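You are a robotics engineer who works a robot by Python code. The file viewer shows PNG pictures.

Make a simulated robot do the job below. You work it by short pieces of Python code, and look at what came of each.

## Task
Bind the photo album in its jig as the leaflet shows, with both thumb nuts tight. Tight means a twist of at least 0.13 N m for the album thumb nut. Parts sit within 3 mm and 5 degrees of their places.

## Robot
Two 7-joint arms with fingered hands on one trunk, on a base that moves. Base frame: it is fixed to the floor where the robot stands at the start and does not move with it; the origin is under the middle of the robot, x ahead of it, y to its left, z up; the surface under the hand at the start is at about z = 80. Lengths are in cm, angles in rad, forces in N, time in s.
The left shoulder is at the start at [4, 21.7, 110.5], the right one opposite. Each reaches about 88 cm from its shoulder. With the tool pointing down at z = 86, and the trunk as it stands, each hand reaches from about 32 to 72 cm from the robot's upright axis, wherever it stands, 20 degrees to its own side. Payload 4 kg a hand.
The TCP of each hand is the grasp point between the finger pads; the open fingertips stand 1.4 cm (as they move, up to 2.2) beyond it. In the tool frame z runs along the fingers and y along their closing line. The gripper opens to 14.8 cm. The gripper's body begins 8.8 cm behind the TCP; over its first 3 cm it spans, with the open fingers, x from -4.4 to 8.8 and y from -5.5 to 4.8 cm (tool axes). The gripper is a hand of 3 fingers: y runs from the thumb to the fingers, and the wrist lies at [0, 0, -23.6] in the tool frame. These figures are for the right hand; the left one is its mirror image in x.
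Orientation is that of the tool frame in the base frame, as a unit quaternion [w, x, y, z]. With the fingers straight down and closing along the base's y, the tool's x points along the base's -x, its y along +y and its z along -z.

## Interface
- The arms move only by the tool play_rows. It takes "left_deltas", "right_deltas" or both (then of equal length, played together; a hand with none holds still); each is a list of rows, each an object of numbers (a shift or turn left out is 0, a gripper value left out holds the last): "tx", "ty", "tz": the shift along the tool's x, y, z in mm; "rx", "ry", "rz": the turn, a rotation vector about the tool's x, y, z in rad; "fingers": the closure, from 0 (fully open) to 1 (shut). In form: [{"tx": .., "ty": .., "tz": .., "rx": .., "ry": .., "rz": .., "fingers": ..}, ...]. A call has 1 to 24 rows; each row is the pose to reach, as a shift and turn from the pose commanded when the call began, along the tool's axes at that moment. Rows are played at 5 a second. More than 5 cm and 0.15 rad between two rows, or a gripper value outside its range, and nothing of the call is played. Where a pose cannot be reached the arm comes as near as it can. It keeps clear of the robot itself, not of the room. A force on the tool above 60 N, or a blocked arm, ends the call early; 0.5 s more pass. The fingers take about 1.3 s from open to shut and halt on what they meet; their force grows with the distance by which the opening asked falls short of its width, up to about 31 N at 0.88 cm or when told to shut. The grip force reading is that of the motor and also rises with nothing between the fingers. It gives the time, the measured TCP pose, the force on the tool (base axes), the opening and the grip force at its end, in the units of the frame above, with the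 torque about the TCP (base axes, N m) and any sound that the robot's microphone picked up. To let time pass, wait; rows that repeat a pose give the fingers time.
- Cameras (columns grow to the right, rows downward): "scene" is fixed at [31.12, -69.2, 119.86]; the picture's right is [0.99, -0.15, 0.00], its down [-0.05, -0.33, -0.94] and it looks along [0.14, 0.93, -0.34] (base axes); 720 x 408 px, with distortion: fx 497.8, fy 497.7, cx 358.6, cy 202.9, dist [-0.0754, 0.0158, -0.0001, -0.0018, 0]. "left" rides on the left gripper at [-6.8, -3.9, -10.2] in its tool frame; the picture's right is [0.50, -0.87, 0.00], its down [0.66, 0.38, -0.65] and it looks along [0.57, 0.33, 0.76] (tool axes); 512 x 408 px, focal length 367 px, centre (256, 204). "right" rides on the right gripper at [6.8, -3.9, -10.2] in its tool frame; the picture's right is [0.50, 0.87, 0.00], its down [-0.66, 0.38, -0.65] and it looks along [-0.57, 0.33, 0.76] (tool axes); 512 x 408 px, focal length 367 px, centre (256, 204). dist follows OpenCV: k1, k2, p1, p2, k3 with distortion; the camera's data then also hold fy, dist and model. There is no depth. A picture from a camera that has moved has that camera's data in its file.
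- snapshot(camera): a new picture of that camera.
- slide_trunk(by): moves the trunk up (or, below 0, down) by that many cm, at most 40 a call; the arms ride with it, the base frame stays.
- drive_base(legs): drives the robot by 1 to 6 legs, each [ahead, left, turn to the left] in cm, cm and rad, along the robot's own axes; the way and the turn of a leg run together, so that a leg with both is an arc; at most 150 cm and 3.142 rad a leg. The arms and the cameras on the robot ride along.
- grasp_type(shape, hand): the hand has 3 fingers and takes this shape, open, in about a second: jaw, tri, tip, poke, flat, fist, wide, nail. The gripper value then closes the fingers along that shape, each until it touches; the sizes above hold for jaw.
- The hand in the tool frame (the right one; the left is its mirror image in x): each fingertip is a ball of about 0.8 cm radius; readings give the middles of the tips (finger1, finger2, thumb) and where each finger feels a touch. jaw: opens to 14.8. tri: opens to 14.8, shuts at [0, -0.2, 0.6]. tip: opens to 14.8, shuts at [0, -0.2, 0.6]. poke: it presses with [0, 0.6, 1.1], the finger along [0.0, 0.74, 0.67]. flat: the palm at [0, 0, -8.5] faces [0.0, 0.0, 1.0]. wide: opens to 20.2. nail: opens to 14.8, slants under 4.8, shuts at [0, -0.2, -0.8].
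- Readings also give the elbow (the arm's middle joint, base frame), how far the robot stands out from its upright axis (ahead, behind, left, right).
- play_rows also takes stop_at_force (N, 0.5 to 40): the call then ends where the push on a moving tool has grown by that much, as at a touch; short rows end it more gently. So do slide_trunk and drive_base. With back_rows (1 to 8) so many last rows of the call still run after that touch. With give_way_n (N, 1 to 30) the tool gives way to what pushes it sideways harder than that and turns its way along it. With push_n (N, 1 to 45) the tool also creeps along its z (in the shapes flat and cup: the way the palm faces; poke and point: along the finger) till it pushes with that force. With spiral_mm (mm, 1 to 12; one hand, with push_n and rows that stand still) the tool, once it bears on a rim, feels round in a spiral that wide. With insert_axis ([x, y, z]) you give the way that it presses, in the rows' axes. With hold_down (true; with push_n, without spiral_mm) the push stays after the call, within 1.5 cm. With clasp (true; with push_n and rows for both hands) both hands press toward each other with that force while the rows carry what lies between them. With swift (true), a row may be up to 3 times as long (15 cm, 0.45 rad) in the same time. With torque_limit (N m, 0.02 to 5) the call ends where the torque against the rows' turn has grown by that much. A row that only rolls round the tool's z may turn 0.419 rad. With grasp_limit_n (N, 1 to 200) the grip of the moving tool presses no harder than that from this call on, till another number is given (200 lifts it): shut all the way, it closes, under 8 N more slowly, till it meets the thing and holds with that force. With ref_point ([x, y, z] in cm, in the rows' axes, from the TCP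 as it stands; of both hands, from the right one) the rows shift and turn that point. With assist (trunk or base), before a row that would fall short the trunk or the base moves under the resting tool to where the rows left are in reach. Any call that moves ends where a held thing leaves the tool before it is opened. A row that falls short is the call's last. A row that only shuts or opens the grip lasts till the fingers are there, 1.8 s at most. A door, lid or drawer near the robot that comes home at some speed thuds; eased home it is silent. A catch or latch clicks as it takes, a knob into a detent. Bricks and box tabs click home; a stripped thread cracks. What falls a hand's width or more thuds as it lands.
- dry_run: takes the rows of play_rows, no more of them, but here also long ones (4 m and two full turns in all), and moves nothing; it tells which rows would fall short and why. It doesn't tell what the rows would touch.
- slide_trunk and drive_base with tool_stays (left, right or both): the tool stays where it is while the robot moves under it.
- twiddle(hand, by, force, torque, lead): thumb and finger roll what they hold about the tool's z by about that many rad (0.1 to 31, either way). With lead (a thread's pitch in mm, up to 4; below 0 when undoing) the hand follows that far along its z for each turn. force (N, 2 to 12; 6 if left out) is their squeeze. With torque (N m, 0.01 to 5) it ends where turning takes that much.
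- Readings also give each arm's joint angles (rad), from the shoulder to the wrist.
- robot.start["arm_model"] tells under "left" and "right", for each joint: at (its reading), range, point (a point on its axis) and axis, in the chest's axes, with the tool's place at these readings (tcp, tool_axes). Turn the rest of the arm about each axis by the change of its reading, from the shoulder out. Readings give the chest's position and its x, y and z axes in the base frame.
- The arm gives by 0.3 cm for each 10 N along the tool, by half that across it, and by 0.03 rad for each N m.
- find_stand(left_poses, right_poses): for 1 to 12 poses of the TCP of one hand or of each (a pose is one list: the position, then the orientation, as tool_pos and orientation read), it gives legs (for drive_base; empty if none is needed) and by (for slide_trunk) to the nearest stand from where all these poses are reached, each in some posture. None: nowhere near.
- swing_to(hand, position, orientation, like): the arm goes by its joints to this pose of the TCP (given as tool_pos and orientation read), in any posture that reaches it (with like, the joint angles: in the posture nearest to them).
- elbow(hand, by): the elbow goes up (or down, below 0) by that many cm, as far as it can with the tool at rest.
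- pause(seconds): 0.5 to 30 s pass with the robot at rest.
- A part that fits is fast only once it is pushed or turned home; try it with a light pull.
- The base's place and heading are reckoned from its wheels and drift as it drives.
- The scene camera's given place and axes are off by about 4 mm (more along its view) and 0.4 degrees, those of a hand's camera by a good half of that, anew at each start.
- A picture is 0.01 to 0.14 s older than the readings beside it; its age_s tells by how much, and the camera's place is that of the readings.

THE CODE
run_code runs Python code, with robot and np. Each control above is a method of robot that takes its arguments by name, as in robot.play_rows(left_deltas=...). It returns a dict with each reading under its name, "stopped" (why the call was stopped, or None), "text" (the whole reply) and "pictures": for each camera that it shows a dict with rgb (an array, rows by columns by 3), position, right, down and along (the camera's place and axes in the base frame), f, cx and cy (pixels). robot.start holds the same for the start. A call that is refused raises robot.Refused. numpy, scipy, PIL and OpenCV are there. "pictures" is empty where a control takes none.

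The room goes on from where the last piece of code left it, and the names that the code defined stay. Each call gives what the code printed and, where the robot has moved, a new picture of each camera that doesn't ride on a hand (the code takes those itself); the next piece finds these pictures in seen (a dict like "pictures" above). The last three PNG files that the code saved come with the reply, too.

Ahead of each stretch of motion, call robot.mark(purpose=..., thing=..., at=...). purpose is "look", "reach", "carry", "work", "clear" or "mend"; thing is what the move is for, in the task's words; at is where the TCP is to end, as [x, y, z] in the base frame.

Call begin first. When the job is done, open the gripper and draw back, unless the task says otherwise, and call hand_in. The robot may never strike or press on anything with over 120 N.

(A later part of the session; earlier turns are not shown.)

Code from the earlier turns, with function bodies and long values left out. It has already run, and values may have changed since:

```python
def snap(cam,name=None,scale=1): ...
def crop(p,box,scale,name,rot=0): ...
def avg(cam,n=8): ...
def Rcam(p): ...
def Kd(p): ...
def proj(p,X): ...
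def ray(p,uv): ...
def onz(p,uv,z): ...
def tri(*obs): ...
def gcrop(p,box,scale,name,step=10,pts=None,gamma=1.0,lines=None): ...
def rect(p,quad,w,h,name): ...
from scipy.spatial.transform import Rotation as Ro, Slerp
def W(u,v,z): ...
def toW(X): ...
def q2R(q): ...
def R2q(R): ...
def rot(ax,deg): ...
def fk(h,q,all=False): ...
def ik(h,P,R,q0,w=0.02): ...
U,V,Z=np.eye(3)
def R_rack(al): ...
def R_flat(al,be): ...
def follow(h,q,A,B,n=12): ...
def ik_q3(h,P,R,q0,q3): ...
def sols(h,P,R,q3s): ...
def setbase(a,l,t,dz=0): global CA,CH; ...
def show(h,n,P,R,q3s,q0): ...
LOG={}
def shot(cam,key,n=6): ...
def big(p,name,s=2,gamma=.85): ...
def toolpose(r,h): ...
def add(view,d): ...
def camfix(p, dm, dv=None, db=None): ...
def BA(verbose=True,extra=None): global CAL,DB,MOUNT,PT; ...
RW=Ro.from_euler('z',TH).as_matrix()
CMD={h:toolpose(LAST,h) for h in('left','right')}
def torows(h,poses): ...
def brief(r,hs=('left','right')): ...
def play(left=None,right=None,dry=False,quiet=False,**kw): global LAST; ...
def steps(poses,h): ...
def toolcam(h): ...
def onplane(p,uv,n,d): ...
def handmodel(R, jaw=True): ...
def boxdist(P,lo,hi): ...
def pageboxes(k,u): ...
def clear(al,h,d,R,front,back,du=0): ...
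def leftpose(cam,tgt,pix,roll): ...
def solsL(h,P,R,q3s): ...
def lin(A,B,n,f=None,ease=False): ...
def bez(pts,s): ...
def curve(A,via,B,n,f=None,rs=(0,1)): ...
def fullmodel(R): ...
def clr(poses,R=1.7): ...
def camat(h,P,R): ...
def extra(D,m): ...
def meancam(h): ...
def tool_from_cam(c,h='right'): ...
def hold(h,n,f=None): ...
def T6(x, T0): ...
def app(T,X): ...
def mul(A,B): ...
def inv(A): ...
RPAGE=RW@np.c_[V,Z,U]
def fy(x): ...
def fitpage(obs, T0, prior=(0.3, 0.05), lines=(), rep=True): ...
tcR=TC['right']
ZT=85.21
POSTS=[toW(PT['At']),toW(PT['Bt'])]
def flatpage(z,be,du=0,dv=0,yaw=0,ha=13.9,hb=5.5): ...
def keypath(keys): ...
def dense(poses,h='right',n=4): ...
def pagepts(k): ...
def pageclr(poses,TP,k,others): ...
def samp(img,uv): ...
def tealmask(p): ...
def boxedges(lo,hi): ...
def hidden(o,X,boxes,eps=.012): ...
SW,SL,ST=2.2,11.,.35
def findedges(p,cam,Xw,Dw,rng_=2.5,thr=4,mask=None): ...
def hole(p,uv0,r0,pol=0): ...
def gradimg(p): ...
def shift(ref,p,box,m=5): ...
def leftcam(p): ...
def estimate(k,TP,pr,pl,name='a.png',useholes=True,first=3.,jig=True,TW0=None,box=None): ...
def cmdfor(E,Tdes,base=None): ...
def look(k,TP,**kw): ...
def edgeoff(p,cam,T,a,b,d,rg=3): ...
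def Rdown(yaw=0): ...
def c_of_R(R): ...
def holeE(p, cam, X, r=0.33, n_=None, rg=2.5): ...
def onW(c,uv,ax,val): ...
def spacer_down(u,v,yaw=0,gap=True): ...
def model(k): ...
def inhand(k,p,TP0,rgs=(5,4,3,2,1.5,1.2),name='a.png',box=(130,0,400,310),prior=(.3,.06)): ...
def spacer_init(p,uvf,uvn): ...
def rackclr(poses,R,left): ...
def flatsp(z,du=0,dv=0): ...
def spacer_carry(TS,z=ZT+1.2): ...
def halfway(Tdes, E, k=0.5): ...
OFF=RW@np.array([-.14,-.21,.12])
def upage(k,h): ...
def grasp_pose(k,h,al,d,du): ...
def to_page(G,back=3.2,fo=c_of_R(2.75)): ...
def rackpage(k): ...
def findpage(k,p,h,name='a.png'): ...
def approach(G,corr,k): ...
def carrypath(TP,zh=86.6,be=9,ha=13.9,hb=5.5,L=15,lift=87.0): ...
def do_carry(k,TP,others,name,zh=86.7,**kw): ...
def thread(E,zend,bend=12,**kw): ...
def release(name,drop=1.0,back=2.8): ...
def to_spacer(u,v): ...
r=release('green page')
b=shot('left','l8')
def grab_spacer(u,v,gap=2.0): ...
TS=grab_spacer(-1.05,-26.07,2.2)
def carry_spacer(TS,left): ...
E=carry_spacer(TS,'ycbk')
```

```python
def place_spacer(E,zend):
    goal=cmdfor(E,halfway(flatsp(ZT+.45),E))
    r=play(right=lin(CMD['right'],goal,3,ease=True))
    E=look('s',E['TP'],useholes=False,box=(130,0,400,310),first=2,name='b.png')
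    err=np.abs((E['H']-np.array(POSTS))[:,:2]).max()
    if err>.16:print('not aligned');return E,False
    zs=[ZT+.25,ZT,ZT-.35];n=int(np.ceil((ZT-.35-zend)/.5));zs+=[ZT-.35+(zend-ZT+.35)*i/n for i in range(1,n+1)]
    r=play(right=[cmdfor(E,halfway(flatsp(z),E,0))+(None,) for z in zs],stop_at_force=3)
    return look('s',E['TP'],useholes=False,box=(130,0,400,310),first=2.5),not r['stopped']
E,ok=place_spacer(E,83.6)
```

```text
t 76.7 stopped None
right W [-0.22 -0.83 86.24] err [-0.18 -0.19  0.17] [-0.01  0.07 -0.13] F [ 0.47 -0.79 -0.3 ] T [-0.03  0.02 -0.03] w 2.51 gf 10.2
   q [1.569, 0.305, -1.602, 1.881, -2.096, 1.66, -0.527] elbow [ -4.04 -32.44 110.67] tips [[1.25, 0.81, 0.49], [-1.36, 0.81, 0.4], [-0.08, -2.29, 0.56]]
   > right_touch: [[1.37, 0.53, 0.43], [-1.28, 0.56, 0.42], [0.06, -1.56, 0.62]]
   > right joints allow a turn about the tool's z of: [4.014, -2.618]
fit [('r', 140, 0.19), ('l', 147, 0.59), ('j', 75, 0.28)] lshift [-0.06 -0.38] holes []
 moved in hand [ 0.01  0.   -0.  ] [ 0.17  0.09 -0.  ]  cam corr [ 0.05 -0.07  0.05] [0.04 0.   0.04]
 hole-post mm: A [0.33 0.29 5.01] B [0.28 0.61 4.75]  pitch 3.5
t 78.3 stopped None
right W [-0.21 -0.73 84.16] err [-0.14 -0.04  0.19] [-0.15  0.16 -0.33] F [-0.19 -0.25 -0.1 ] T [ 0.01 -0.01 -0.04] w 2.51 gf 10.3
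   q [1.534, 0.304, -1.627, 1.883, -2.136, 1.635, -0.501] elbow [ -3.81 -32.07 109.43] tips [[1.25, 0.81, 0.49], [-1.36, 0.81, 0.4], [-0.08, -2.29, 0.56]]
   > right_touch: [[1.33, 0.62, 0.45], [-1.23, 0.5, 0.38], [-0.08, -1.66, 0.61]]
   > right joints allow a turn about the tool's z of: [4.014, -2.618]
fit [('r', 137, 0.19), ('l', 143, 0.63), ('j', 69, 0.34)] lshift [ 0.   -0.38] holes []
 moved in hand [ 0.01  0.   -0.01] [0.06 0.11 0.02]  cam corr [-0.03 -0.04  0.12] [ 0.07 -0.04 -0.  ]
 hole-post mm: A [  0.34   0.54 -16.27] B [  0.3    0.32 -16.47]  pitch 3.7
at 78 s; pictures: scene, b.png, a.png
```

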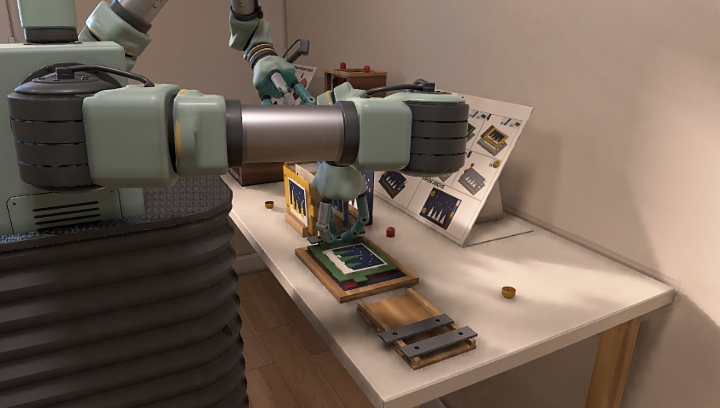

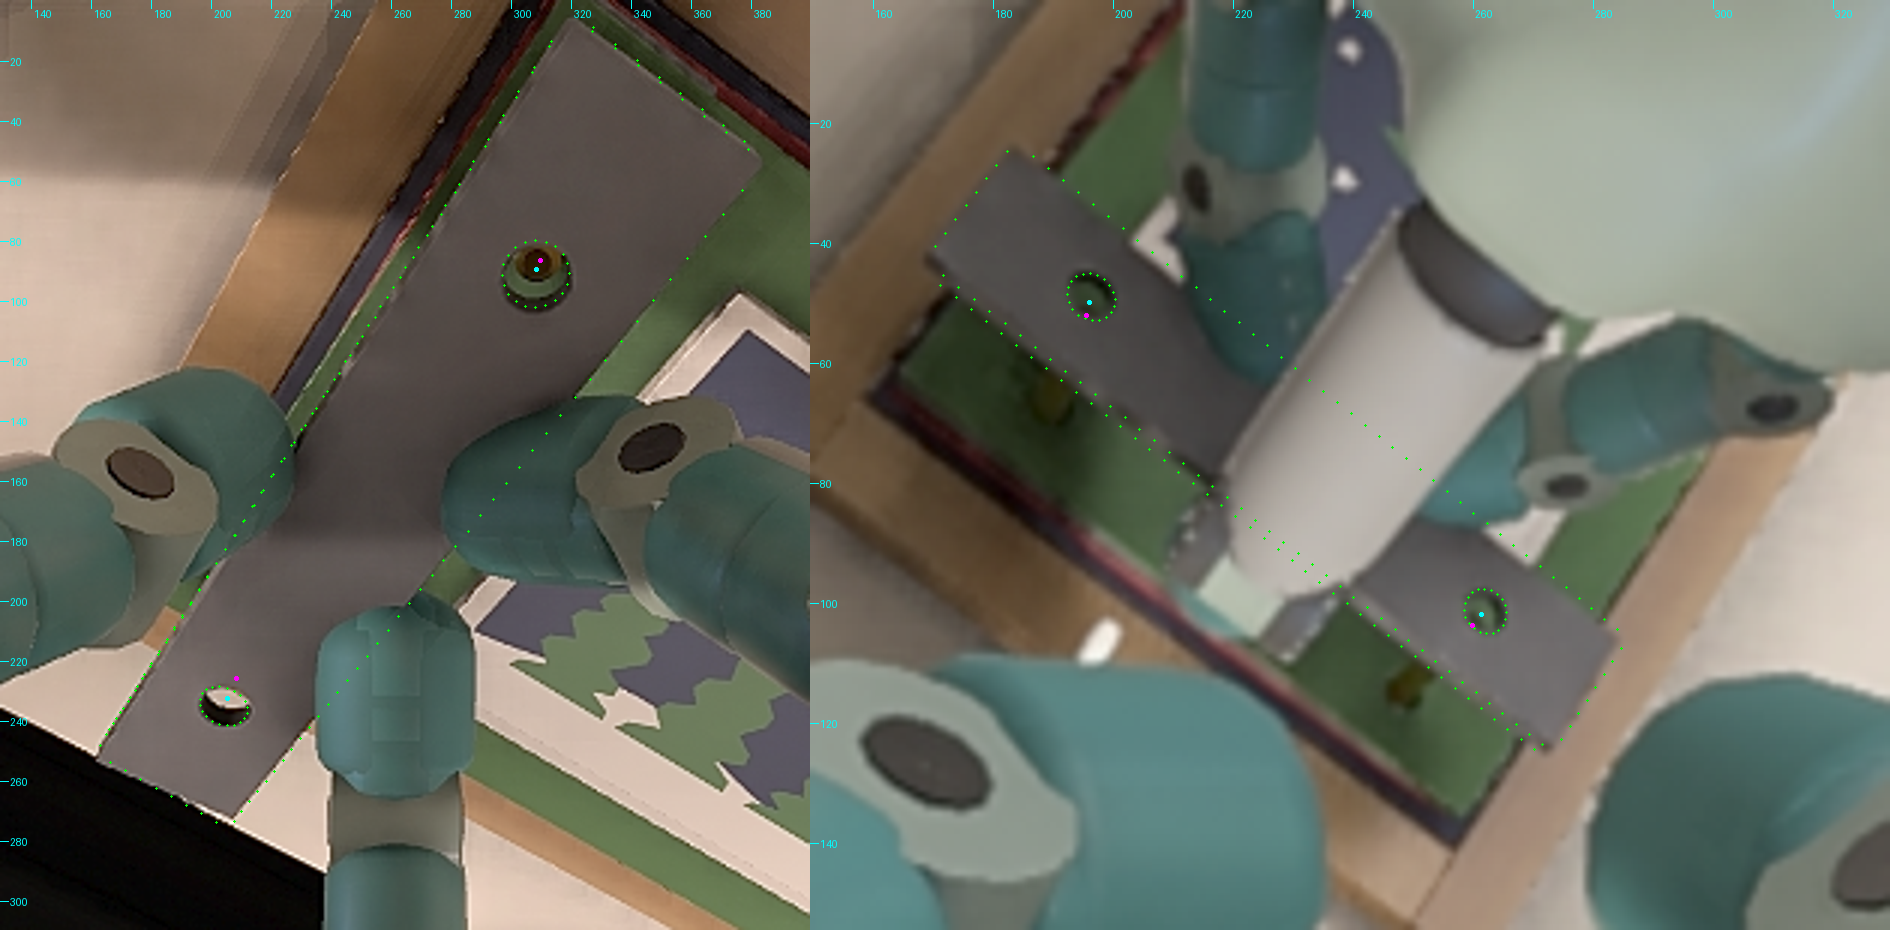

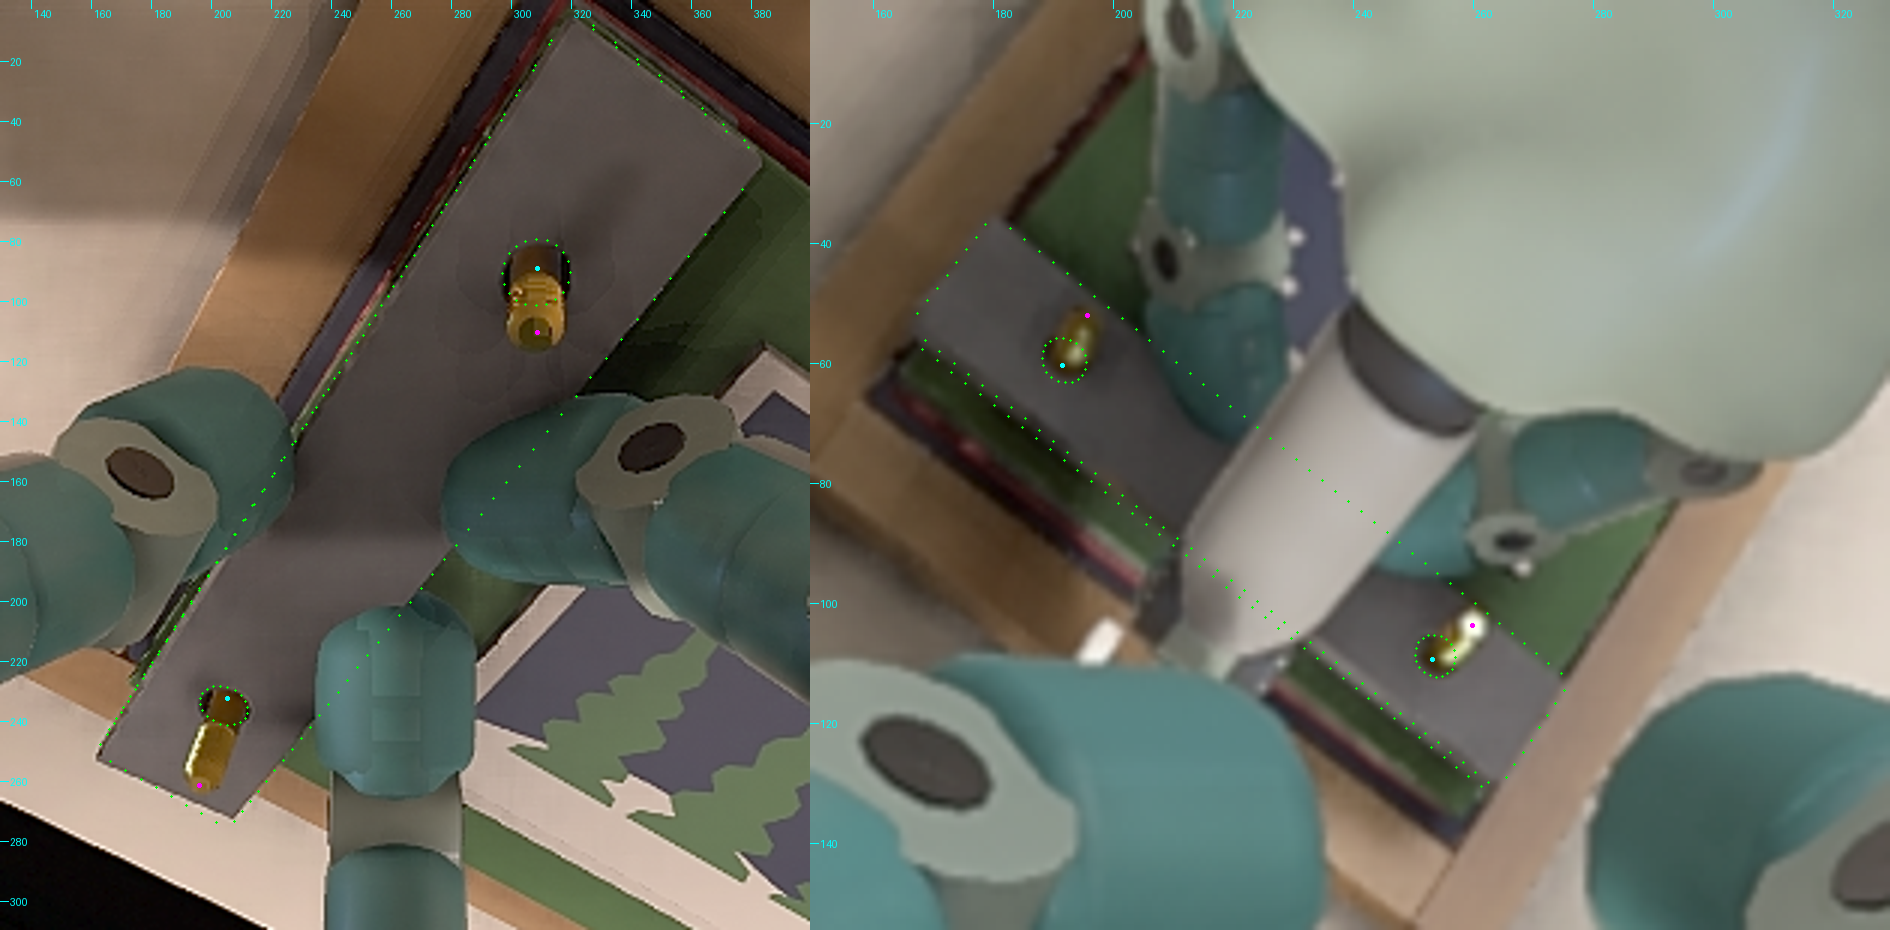

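```python
def go_page(k,name,h,al,d,du,left,**kw):
    G=grasp_pose(k,h,al,d,du);path=to_page(G,**kw);dd=dense(path)
    c=clr([(p[0]+OFF,p[1]) for p in dd[12:]],2.2).min(0);rc=rackclr(dd,2.3,left).min()
    print(len(path),steps(path,'right'),c,rc,'at grasp',clr([(G[0]+OFF,G[1])],1.4))
    r=play(right=path,dry=True)
    if 'every row' not in r['text'] or c.min()<.7 or rc<0:return G,None
    robot.mark(purpose='clear',thing='spacer strip',at=[float(x) for x in path[2][0]+OFF])
    r=play(right=path[:3],quiet=True)
    robot.mark(purpose='reach',thing=name,at=[float(x) for x in G[0]+OFF])
    r=play(right=path[3:])
    a=shot('right','p_'+k);b=shot('left','pl_'+k);gcrop(b,(40,0,380,175),4,'b.png',gamma=.7)
    return G,findpage(k,a,h)[0]
G,e=go_page('y','yellow page',9.3,15,.7,.36,'ycbk')
```

```text
18 (np.float64(1.8318257990737246), 0.13101495012871264) [1.65 4.17 9.38 5.27] 0.8675554837315375 at grasp [[3.25 5.25 9.29 6.35]]
every row is in reach
right fingertips at the last pose, as now bent (base frame): [[37.7, 20.6, 92.5], [37.9, 20.0, 90.0], [34.9, 19.5, 91.2]]
t 84.1 stopped None
right W [-1.95  4.4  91.43] err [-0.07 -0.33  0.17] [ 0.01 -0.16 -0.05] F [-0.7 -0.5  0.3] T [ 0.01 -0.03 -0.02] w 1.31 gf 0.0
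   q [1.141, 0.675, -1.433, 2.035, -1.354, 0.435, -2.402] elbow [-11.82 -44.58  97.93] tips [[1.21, 0.68, 0.63], [-1.22, 0.65, 0.62], [0.09, -1.44, 0.59]]
   > right joints allow a turn about the tool's z of: [6.283, -0.524]
inhand 289 0.31 shift [-0.15 -0.05 -0.01] [-0.24 -0.9   0.31] tips in part [[-2.07, 11.38, 1.01], [-2.67, 9.02, 0.9], [-2.39, 10.37, -1.15]]
edge point [-2.28  7.48 90.25] expected [-2.24  7.49 90.39]
at 84 s; pictures: scene, b.png, a.png
```

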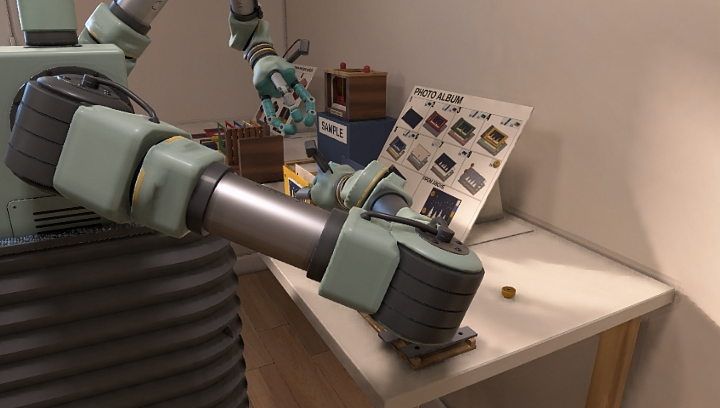

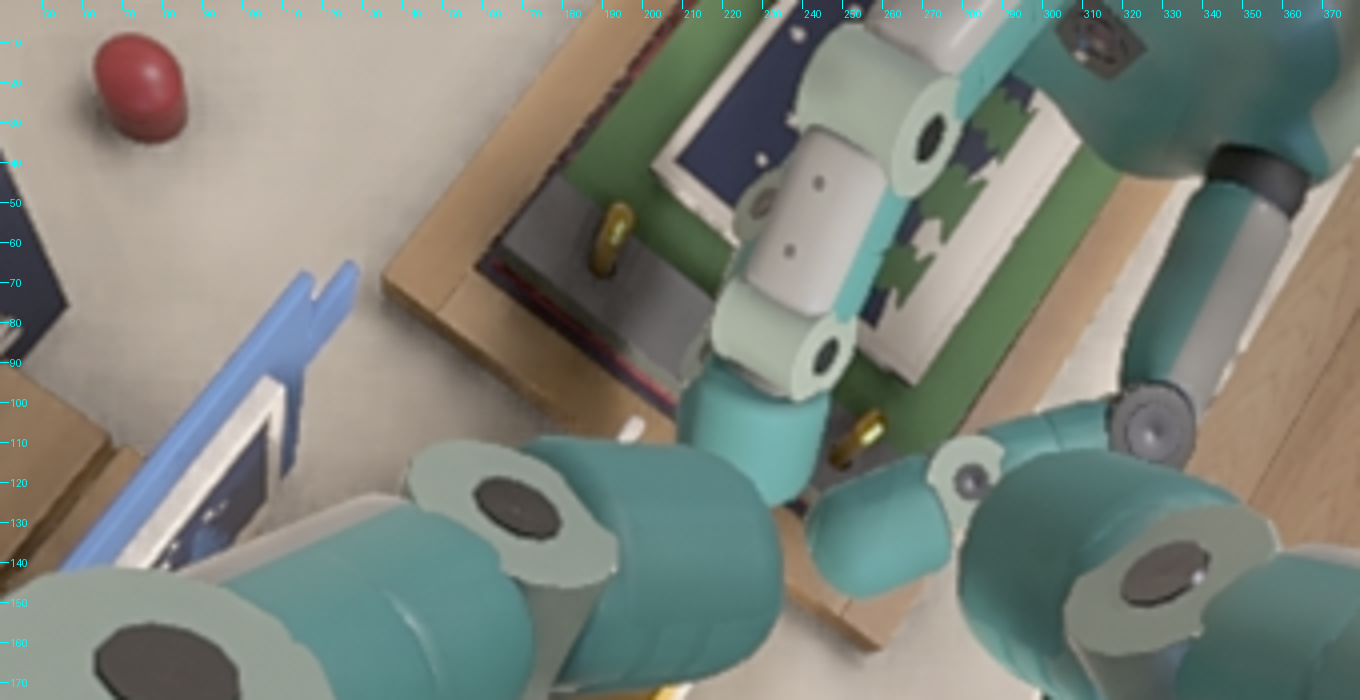

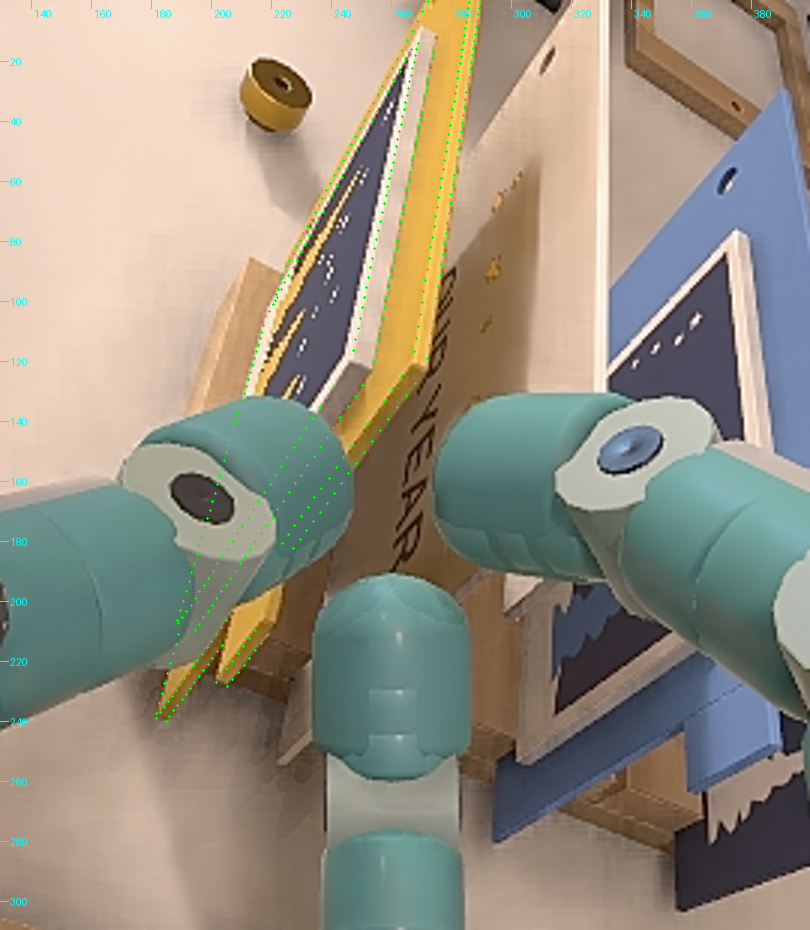

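```python
def approach(G,corr,k,side=0.):
    Pg,Rg=G[0]+RW@np.array(corr),G[1];mid=Pg-1.5*Rg[:,2]-RW@U*side
    path=lin(CMD['right'],(mid,Rg),3,.91)+lin((mid,Rg),(Pg,Rg),4,.91)
    r=play(right=path,stop_at_force=3)
    if r['stopped']:return None
    r=play(right=hold('right',2,1.0),grasp_limit_n=200)
    return shot('right','g_'+k)
def guessTP(al,h,d):
    R=R_rack(al).T@RPAGE;return (np.array([0,-.32,.6])-R@np.array([d,h,0]),R)
a=approach(G,(-.02,0,0),'y')
if a is not None:
    TP=inhand('y',a,guessTP(15,9.3,.75),name='a.png',prior=(.1,.012));big(a,'b.png')
```

```text
t 86.2 stopped None
right W [-1.76  7.69 90.61] err [-0.   -0.13  0.17] [ 0.07 -0.12 -0.1 ] F [-0.31  0.32  0.2 ] T [ 0.03  0.01 -0.01] w 1.31 gf 0.1
   q [1.164, 0.59, -1.491, 1.993, -1.438, 0.372, -2.29] elbow [-10.2  -41.53  97.7 ] tips [[1.21, 0.68, 0.63], [-1.22, 0.65, 0.62], [0.09, -1.44, 0.59]]
   > right joints allow a turn about the tool's z of: [6.283, -0.698]
t 87.4 stopped None
right W [-1.78  7.7  90.59] err [-0.02 -0.12  0.15] [ 0.07 -0.12 -0.1 ] F [0.35 0.09 0.2 ] T [-0.01  0.    0.  ] w 0.25 gf 8.8
   q [1.162, 0.59, -1.489, 1.993, -1.438, 0.372, -2.292] elbow [-10.2  -41.53  97.7 ] tips [[0.74, 0.45, 0.51], [-0.67, 0.51, 0.51], [-0.02, -1.02, 0.66]]
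   > left_mean force: [-0.32, 0.11, 0.05]
   > right_mean force: [-0.31, -0.18, 0.15]
   > right_touch: [[0.41, 0.1, 0.47], [-0.28, 0.08, 0.7], [-0.01, -0.52, 0.62]]
   > right joints allow a turn about the tool's z of: [6.283, -0.698]
inhand 329 0.29 shift [0.12 0.08 0.1 ] [-0.46 -0.95 -1.  ] tips in part [[0.68, 9.95, 0.74], [0.34, 8.58, 0.78], [0.64, 9.2, -0.74]]
at 87 s; pictures: scene, a.png, b.png
```

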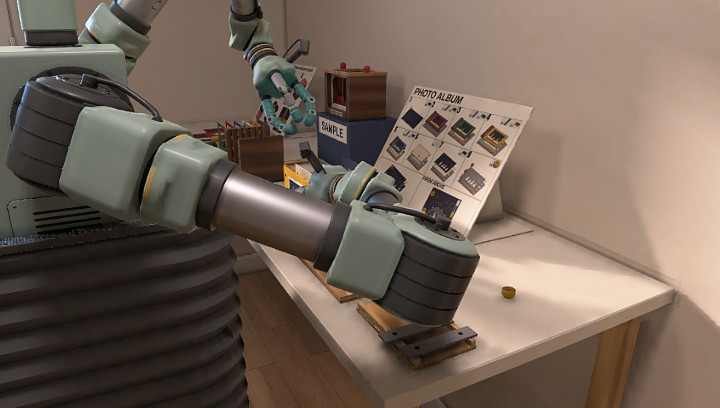

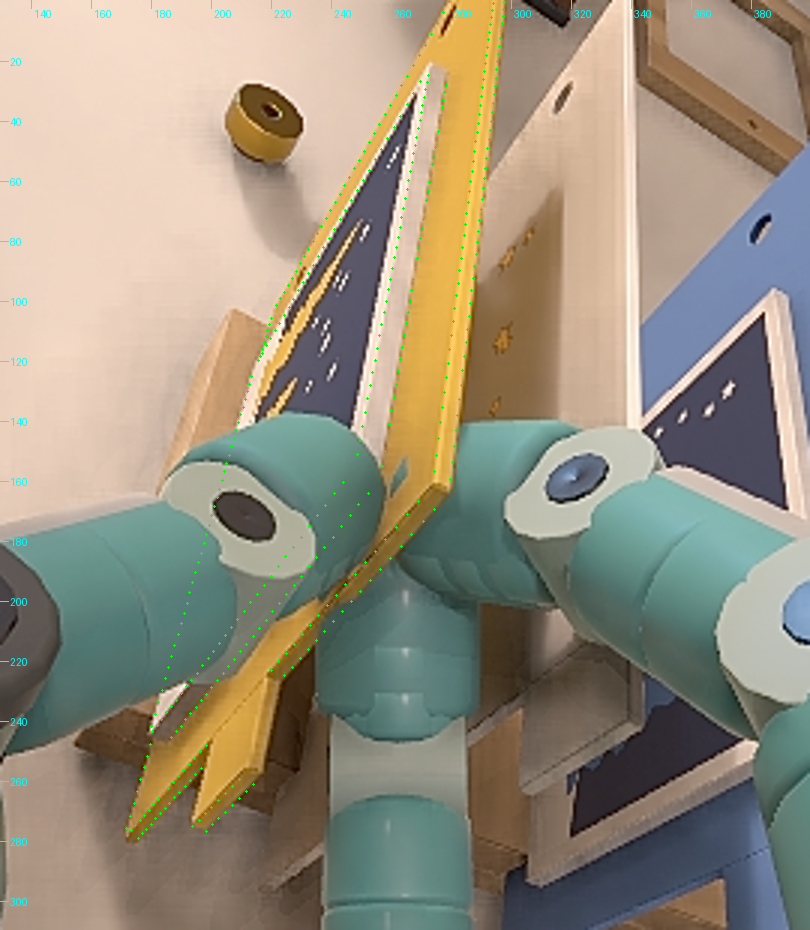

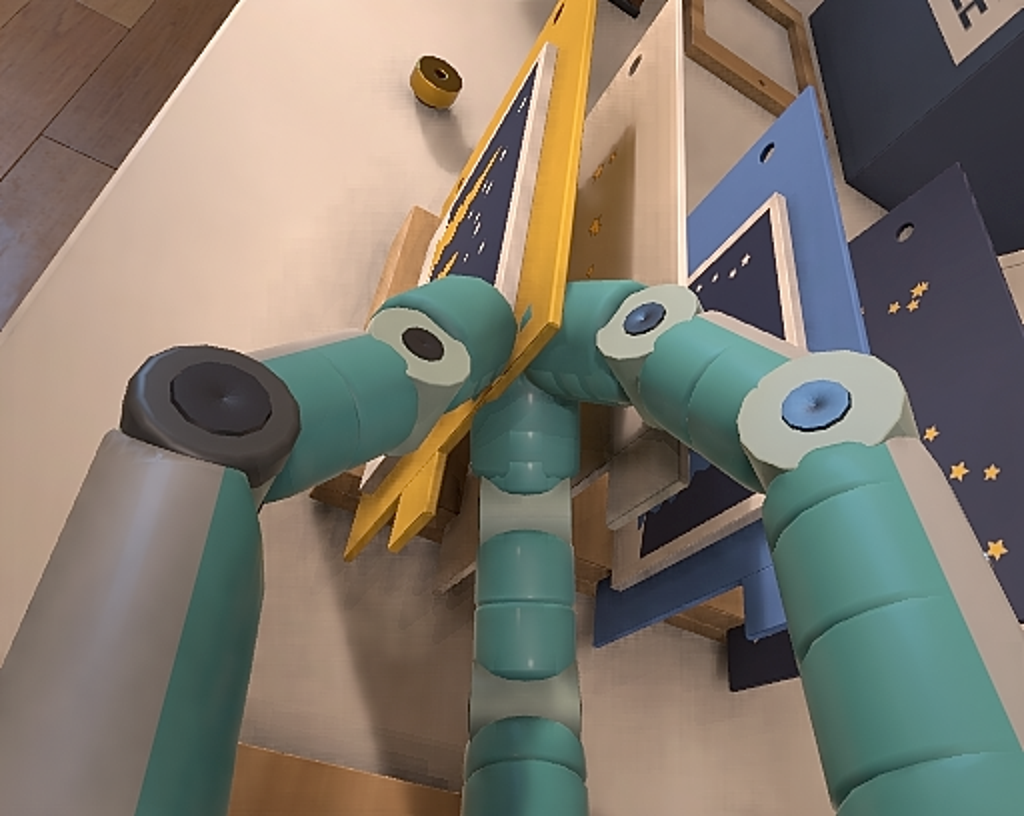

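```python
r=robot.pause(seconds=.5);LAST=r;brief(r,['right'])
a=shot('right','g_y2');TP=inhand('y',a,TP,name='a.png',prior=(.1,.012),rgs=(3,2,1.5,1.2))
```

```text
t 88.0 stopped None
right W [-1.79  7.7  90.59] err [-0.03 -0.12  0.15] [ 0.07 -0.12 -0.1 ] F [ 0.19 -0.7   0.4 ] T [-0.01  0.    0.04] w 0.22 gf 13.0
   q [1.162, 0.59, -1.489, 1.993, -1.436, 0.372, -2.293] elbow [-10.2  -41.53  97.7 ] tips [[0.59, 0.41, 0.53], [-0.58, 0.44, 0.62], [0.07, -0.91, 0.6]]
   > left_mean force: [-0.31, -0.05, 0.09]
   > right_mean force: [-0.16, 0.25, -0.22]
   > right_touch: [[0.29, 0.03, 0.5], [-0.28, 0.16, 0.45], [0.01, -0.31, 0.66]]
inhand 327 0.29 shift [0.01 0.01 0.01] [-0.03 -0.14  0.04] tips in part [[0.65, 9.8, 0.68], [0.45, 8.64, 0.69], [0.58, 9.3, -0.65]]
at 88 s; pictures: scene, a.png
```

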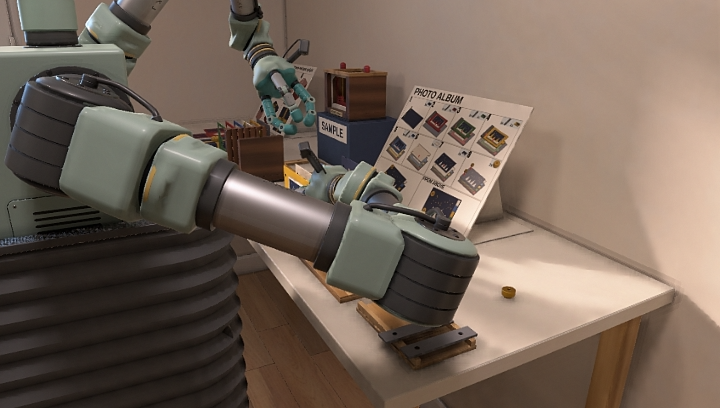

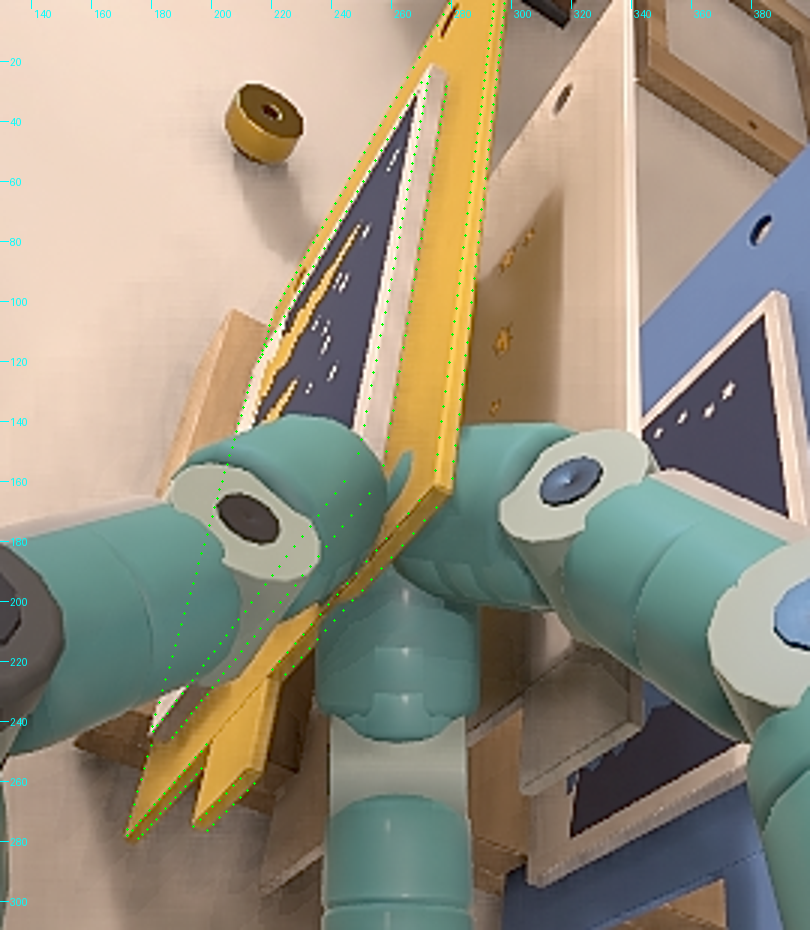

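```python
if do_carry('y',TP,'cb','yellow page',zh=86.8):
    a=shot('right','h_y');TP=inhand('y',a,TP,name='b.png',prior=(.15,.03))
    E=look('y',TP);E=look('y',E['TP'],first=2)
```

```text
(np.float64(3.644845293208161), 0.1320493979362121) page clr [ 1.53  2.21  5.19 89.21] 98.28172975959603 early [ 2.89  2.09  2.74 92.29] hand [3.34 4.56 4.12 5.48]
every row is in reach
right fingertips at the last pose, as now bent (base frame): [[48.7, 4.6, 88.2], [47.6, 4.1, 88.3], [48.1, 4.6, 89.5]]
t 93.2 stopped None
right W [  3.55 -14.12  88.66] err [-0.29 -0.36  0.07] [-0.05 -0.13 -0.16] F [ 0.22  0.35 -0.6 ] T [-0.02 -0.02  0.02] w 0.26 gf 30.7
   q [1.121, 0.827, -1.412, 1.405, -0.757, 1.433, -2.117] elbow [-15.25 -49.03  99.07] tips [[0.45, 0.36, 0.36], [-0.51, 0.31, 0.5], [-0.01, -0.83, 0.48]]
   > right_touch: [-, -, [-0.02, -0.31, 0.42]]
   > right joints allow a turn about the tool's z of: [5.76, -1.047]
inhand 347 0.2 shift [ 0.05  0.04 -0.29] [-0.3  -2.17  0.17] tips in part [[0.62, 9.61, 0.58], [0.57, 8.65, 0.52], [0.64, 9.16, -0.62]]
fit [('r', 356, 0.23), ('l', 219, 0.3), ('j', 104, 0.33)] lshift [-0.75  0.31] holes [([-0.13, 0.25], 3.6, 150), ([0.4, -0.36], 2.9, 118)]
 moved in hand [ 0.06 -0.    0.02] [-0.07  0.08  0.39]  cam corr [-0.01 -0.16  0.13] [ 0.04 -0.08  0.09]
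 hole-post mm: A [-5.24 -3.35 16.42] B [-5.34 -0.5  16.02]  pitch 9.2
fit [('r', 356, 0.22), ('l', 219, 0.31), ('j', 104, 0.33)] lshift [-0.75  0.31] holes [([-0.13, 0.26], 3.6, 153), ([0.39, -0.36], 2.9, 121)]
 moved in hand [ 0. -0.  0.] [ 0.   -0.    0.01]  cam corr [-0.01 -0.16  0.14] [ 0.04 -0.08  0.09]
 hole-post mm: A [-5.25 -3.36 16.41] B [-5.34 -0.5  16.02]  pitch 9.2
at 93 s; pictures: scene, b.png, a.png
```

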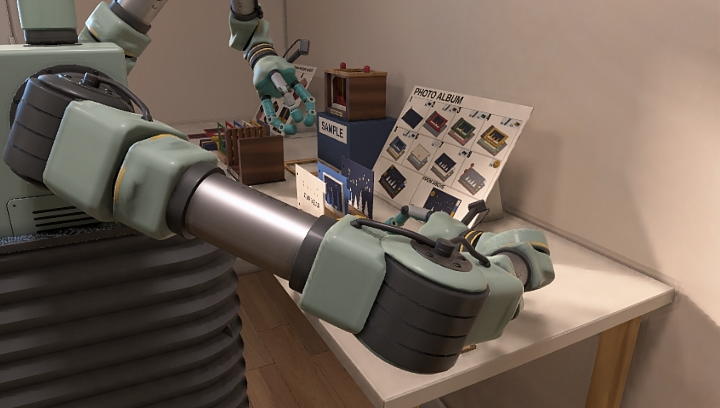

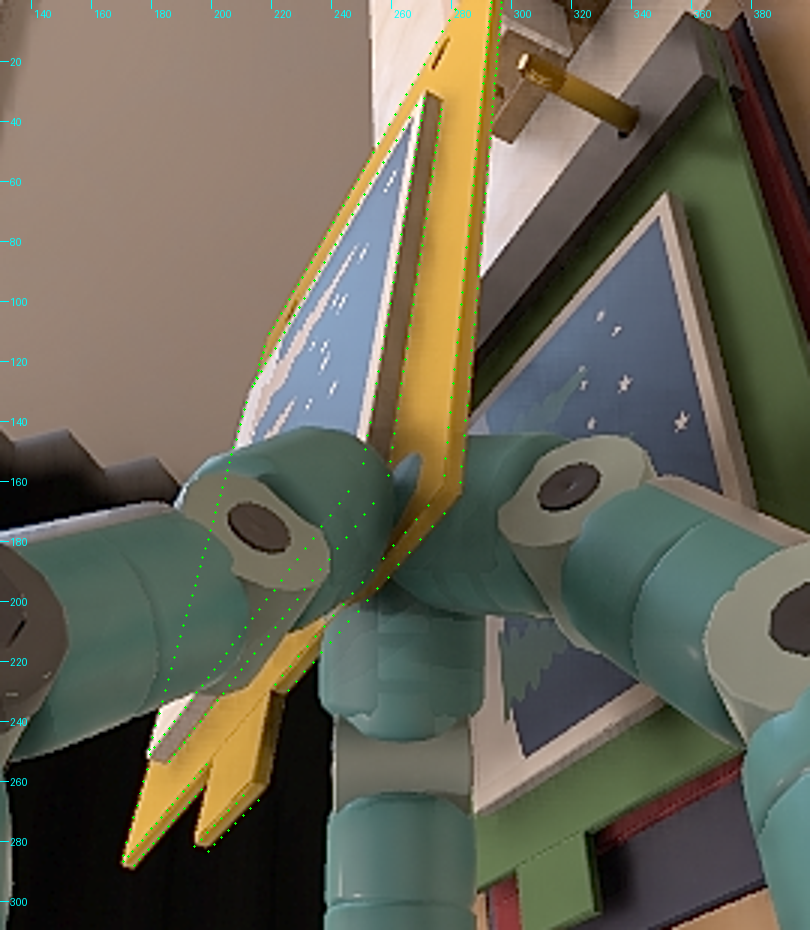

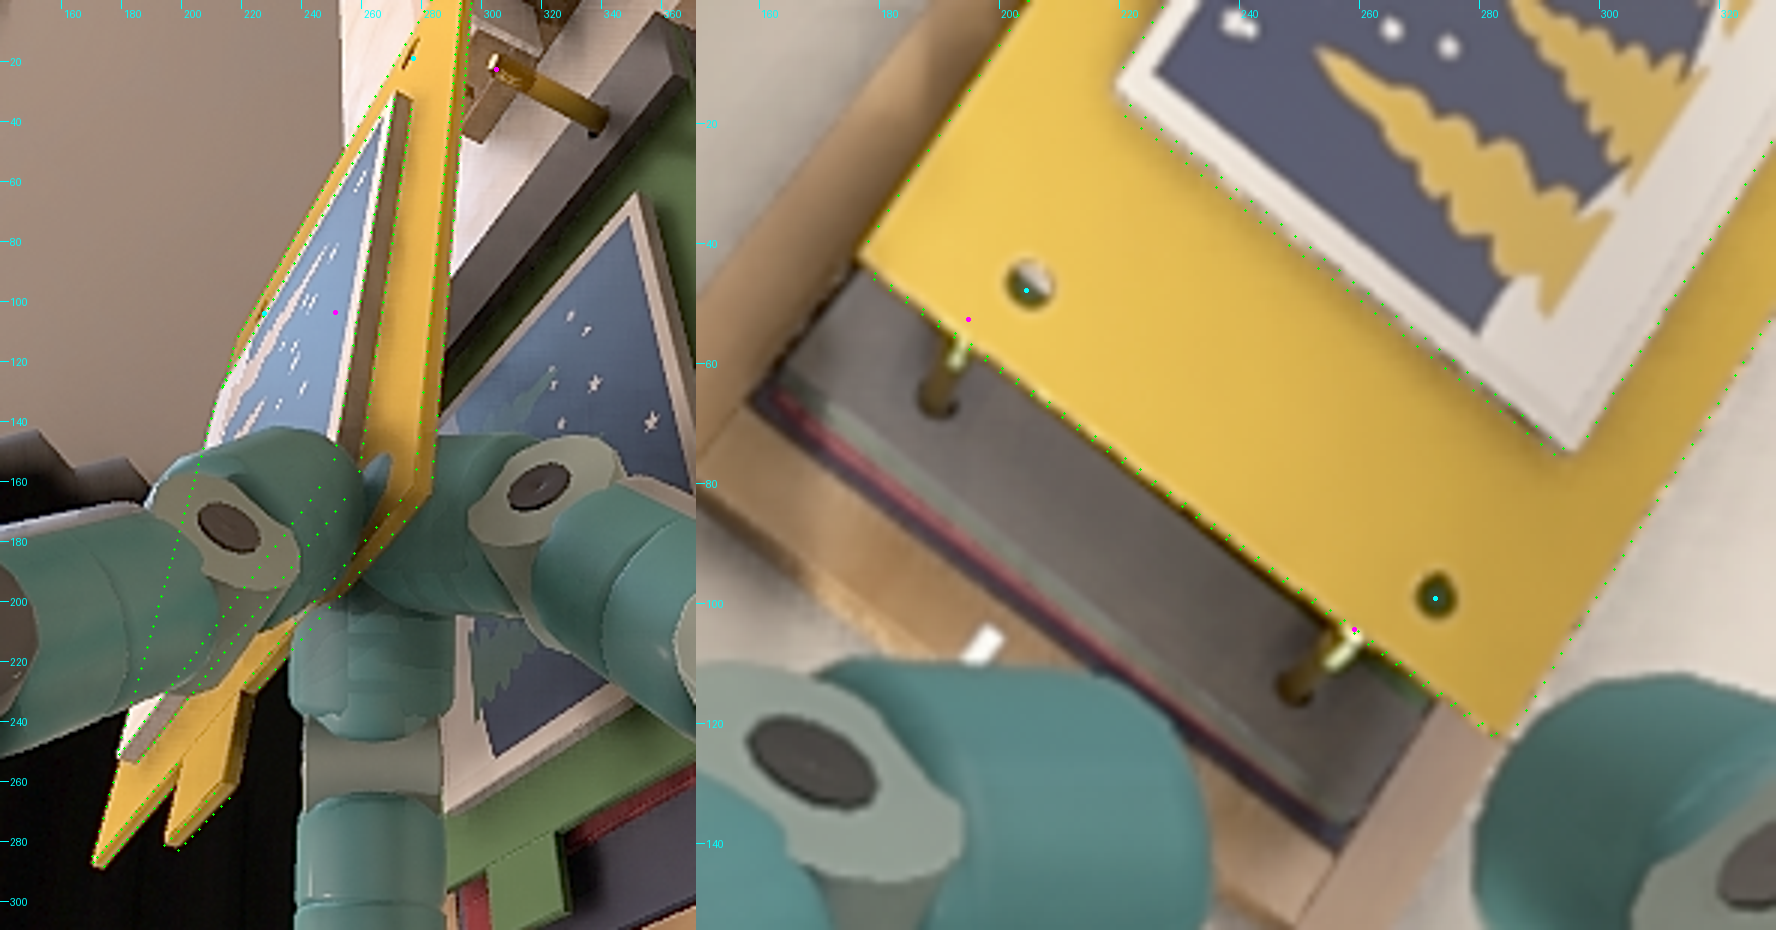

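```python
def place_page(k,E,zend,bend=12,**kw):
    goal=cmdfor(E,flatpage(ZT+.36,8,**kw))
    r=play(right=lin(CMD['right'],goal,4,ease=True))
    E=look(k,E['TP'],useholes=False,first=2,name='b.png')
    err=np.abs((E['H']-np.array(POSTS))[:,:2]).max()
    if err>.14:print('not aligned');return E,False
    r=thread(E,zend,bend,**kw)
    return look(k,E['TP'],useholes=False,first=2.5),not r['stopped']
E,ok=place_page('y',E,83.0,11)
```

```text
t 94.3 stopped None
right W [  3.67 -13.95  87.24] err [-0.13 -0.18  0.16] [-0.14 -0.16 -0.01] F [-0.25  0.19 -0.5 ] T [-0.   -0.01 -0.01] w 0.26 gf 31.0
   q [1.07, 0.834, -1.393, 1.412, -0.731, 1.382, -2.138] elbow [-15.98 -49.    98.21] tips [[0.45, 0.36, 0.36], [-0.51, 0.31, 0.5], [-0.01, -0.83, 0.48]]
   > right_touch: [-, -, [0.05, -0.28, 0.46]]
   > right joints allow a turn about the tool's z of: [5.76, -1.047]
fit [('r', 356, 0.2), ('l', 237, 0.22), ('j', 42, 0.31)] lshift [-0.62  0.31] holes []
 moved in hand [-0.09  0.03 -0.04] [ 0.09 -0.03 -0.38]  cam corr [-0.02 -0.08  0.14] [ 0.02 -0.01  0.03]
 hole-post mm: A [ 0.34 -0.79  2.84] B [ 0.3 -1.2  3. ]  pitch 7.9
hand clr [11.76  1.49  1.14  2.32]
t 96.0 stopped None
right W [  3.72 -13.8   85.51] err [-0.13 -0.25  0.22] [ 0.   -0.14  0.  ] F [-0.45 -1.01 -0.6 ] T [ 0.02 -0.06  0.02] w 0.27 gf 31.2
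   q [1.072, 0.82, -1.414, 1.396, -0.773, 1.374, -2.124] elbow [-15.85 -48.55  98.1 ] tips [[0.45, 0.36, 0.36], [-0.51, 0.31, 0.5], [-0.08, -0.72, 0.52]]
   > right_touch: [-, -, [-0.06, -0.34, 0.53]]
   > right joints allow a turn about the tool's z of: [5.76, -1.047]
fit [('r', 344, 0.23), ('l', 291, 0.22), ('j', 68, 0.29)] lshift [-0.56  0.31] holes []
 moved in hand [ 0.06 -0.04  0.02] [ 0.22 -0.16 -0.1 ]  cam corr [-0.03 -0.15  0.12] [0.13 0.02 0.04]
 hole-post mm: A [ -0.25  -0.22 -21.47] B [ -0.3   -0.29 -21.17]  pitch 10.6
at 96 s; pictures: scene, b.png, a.png
```

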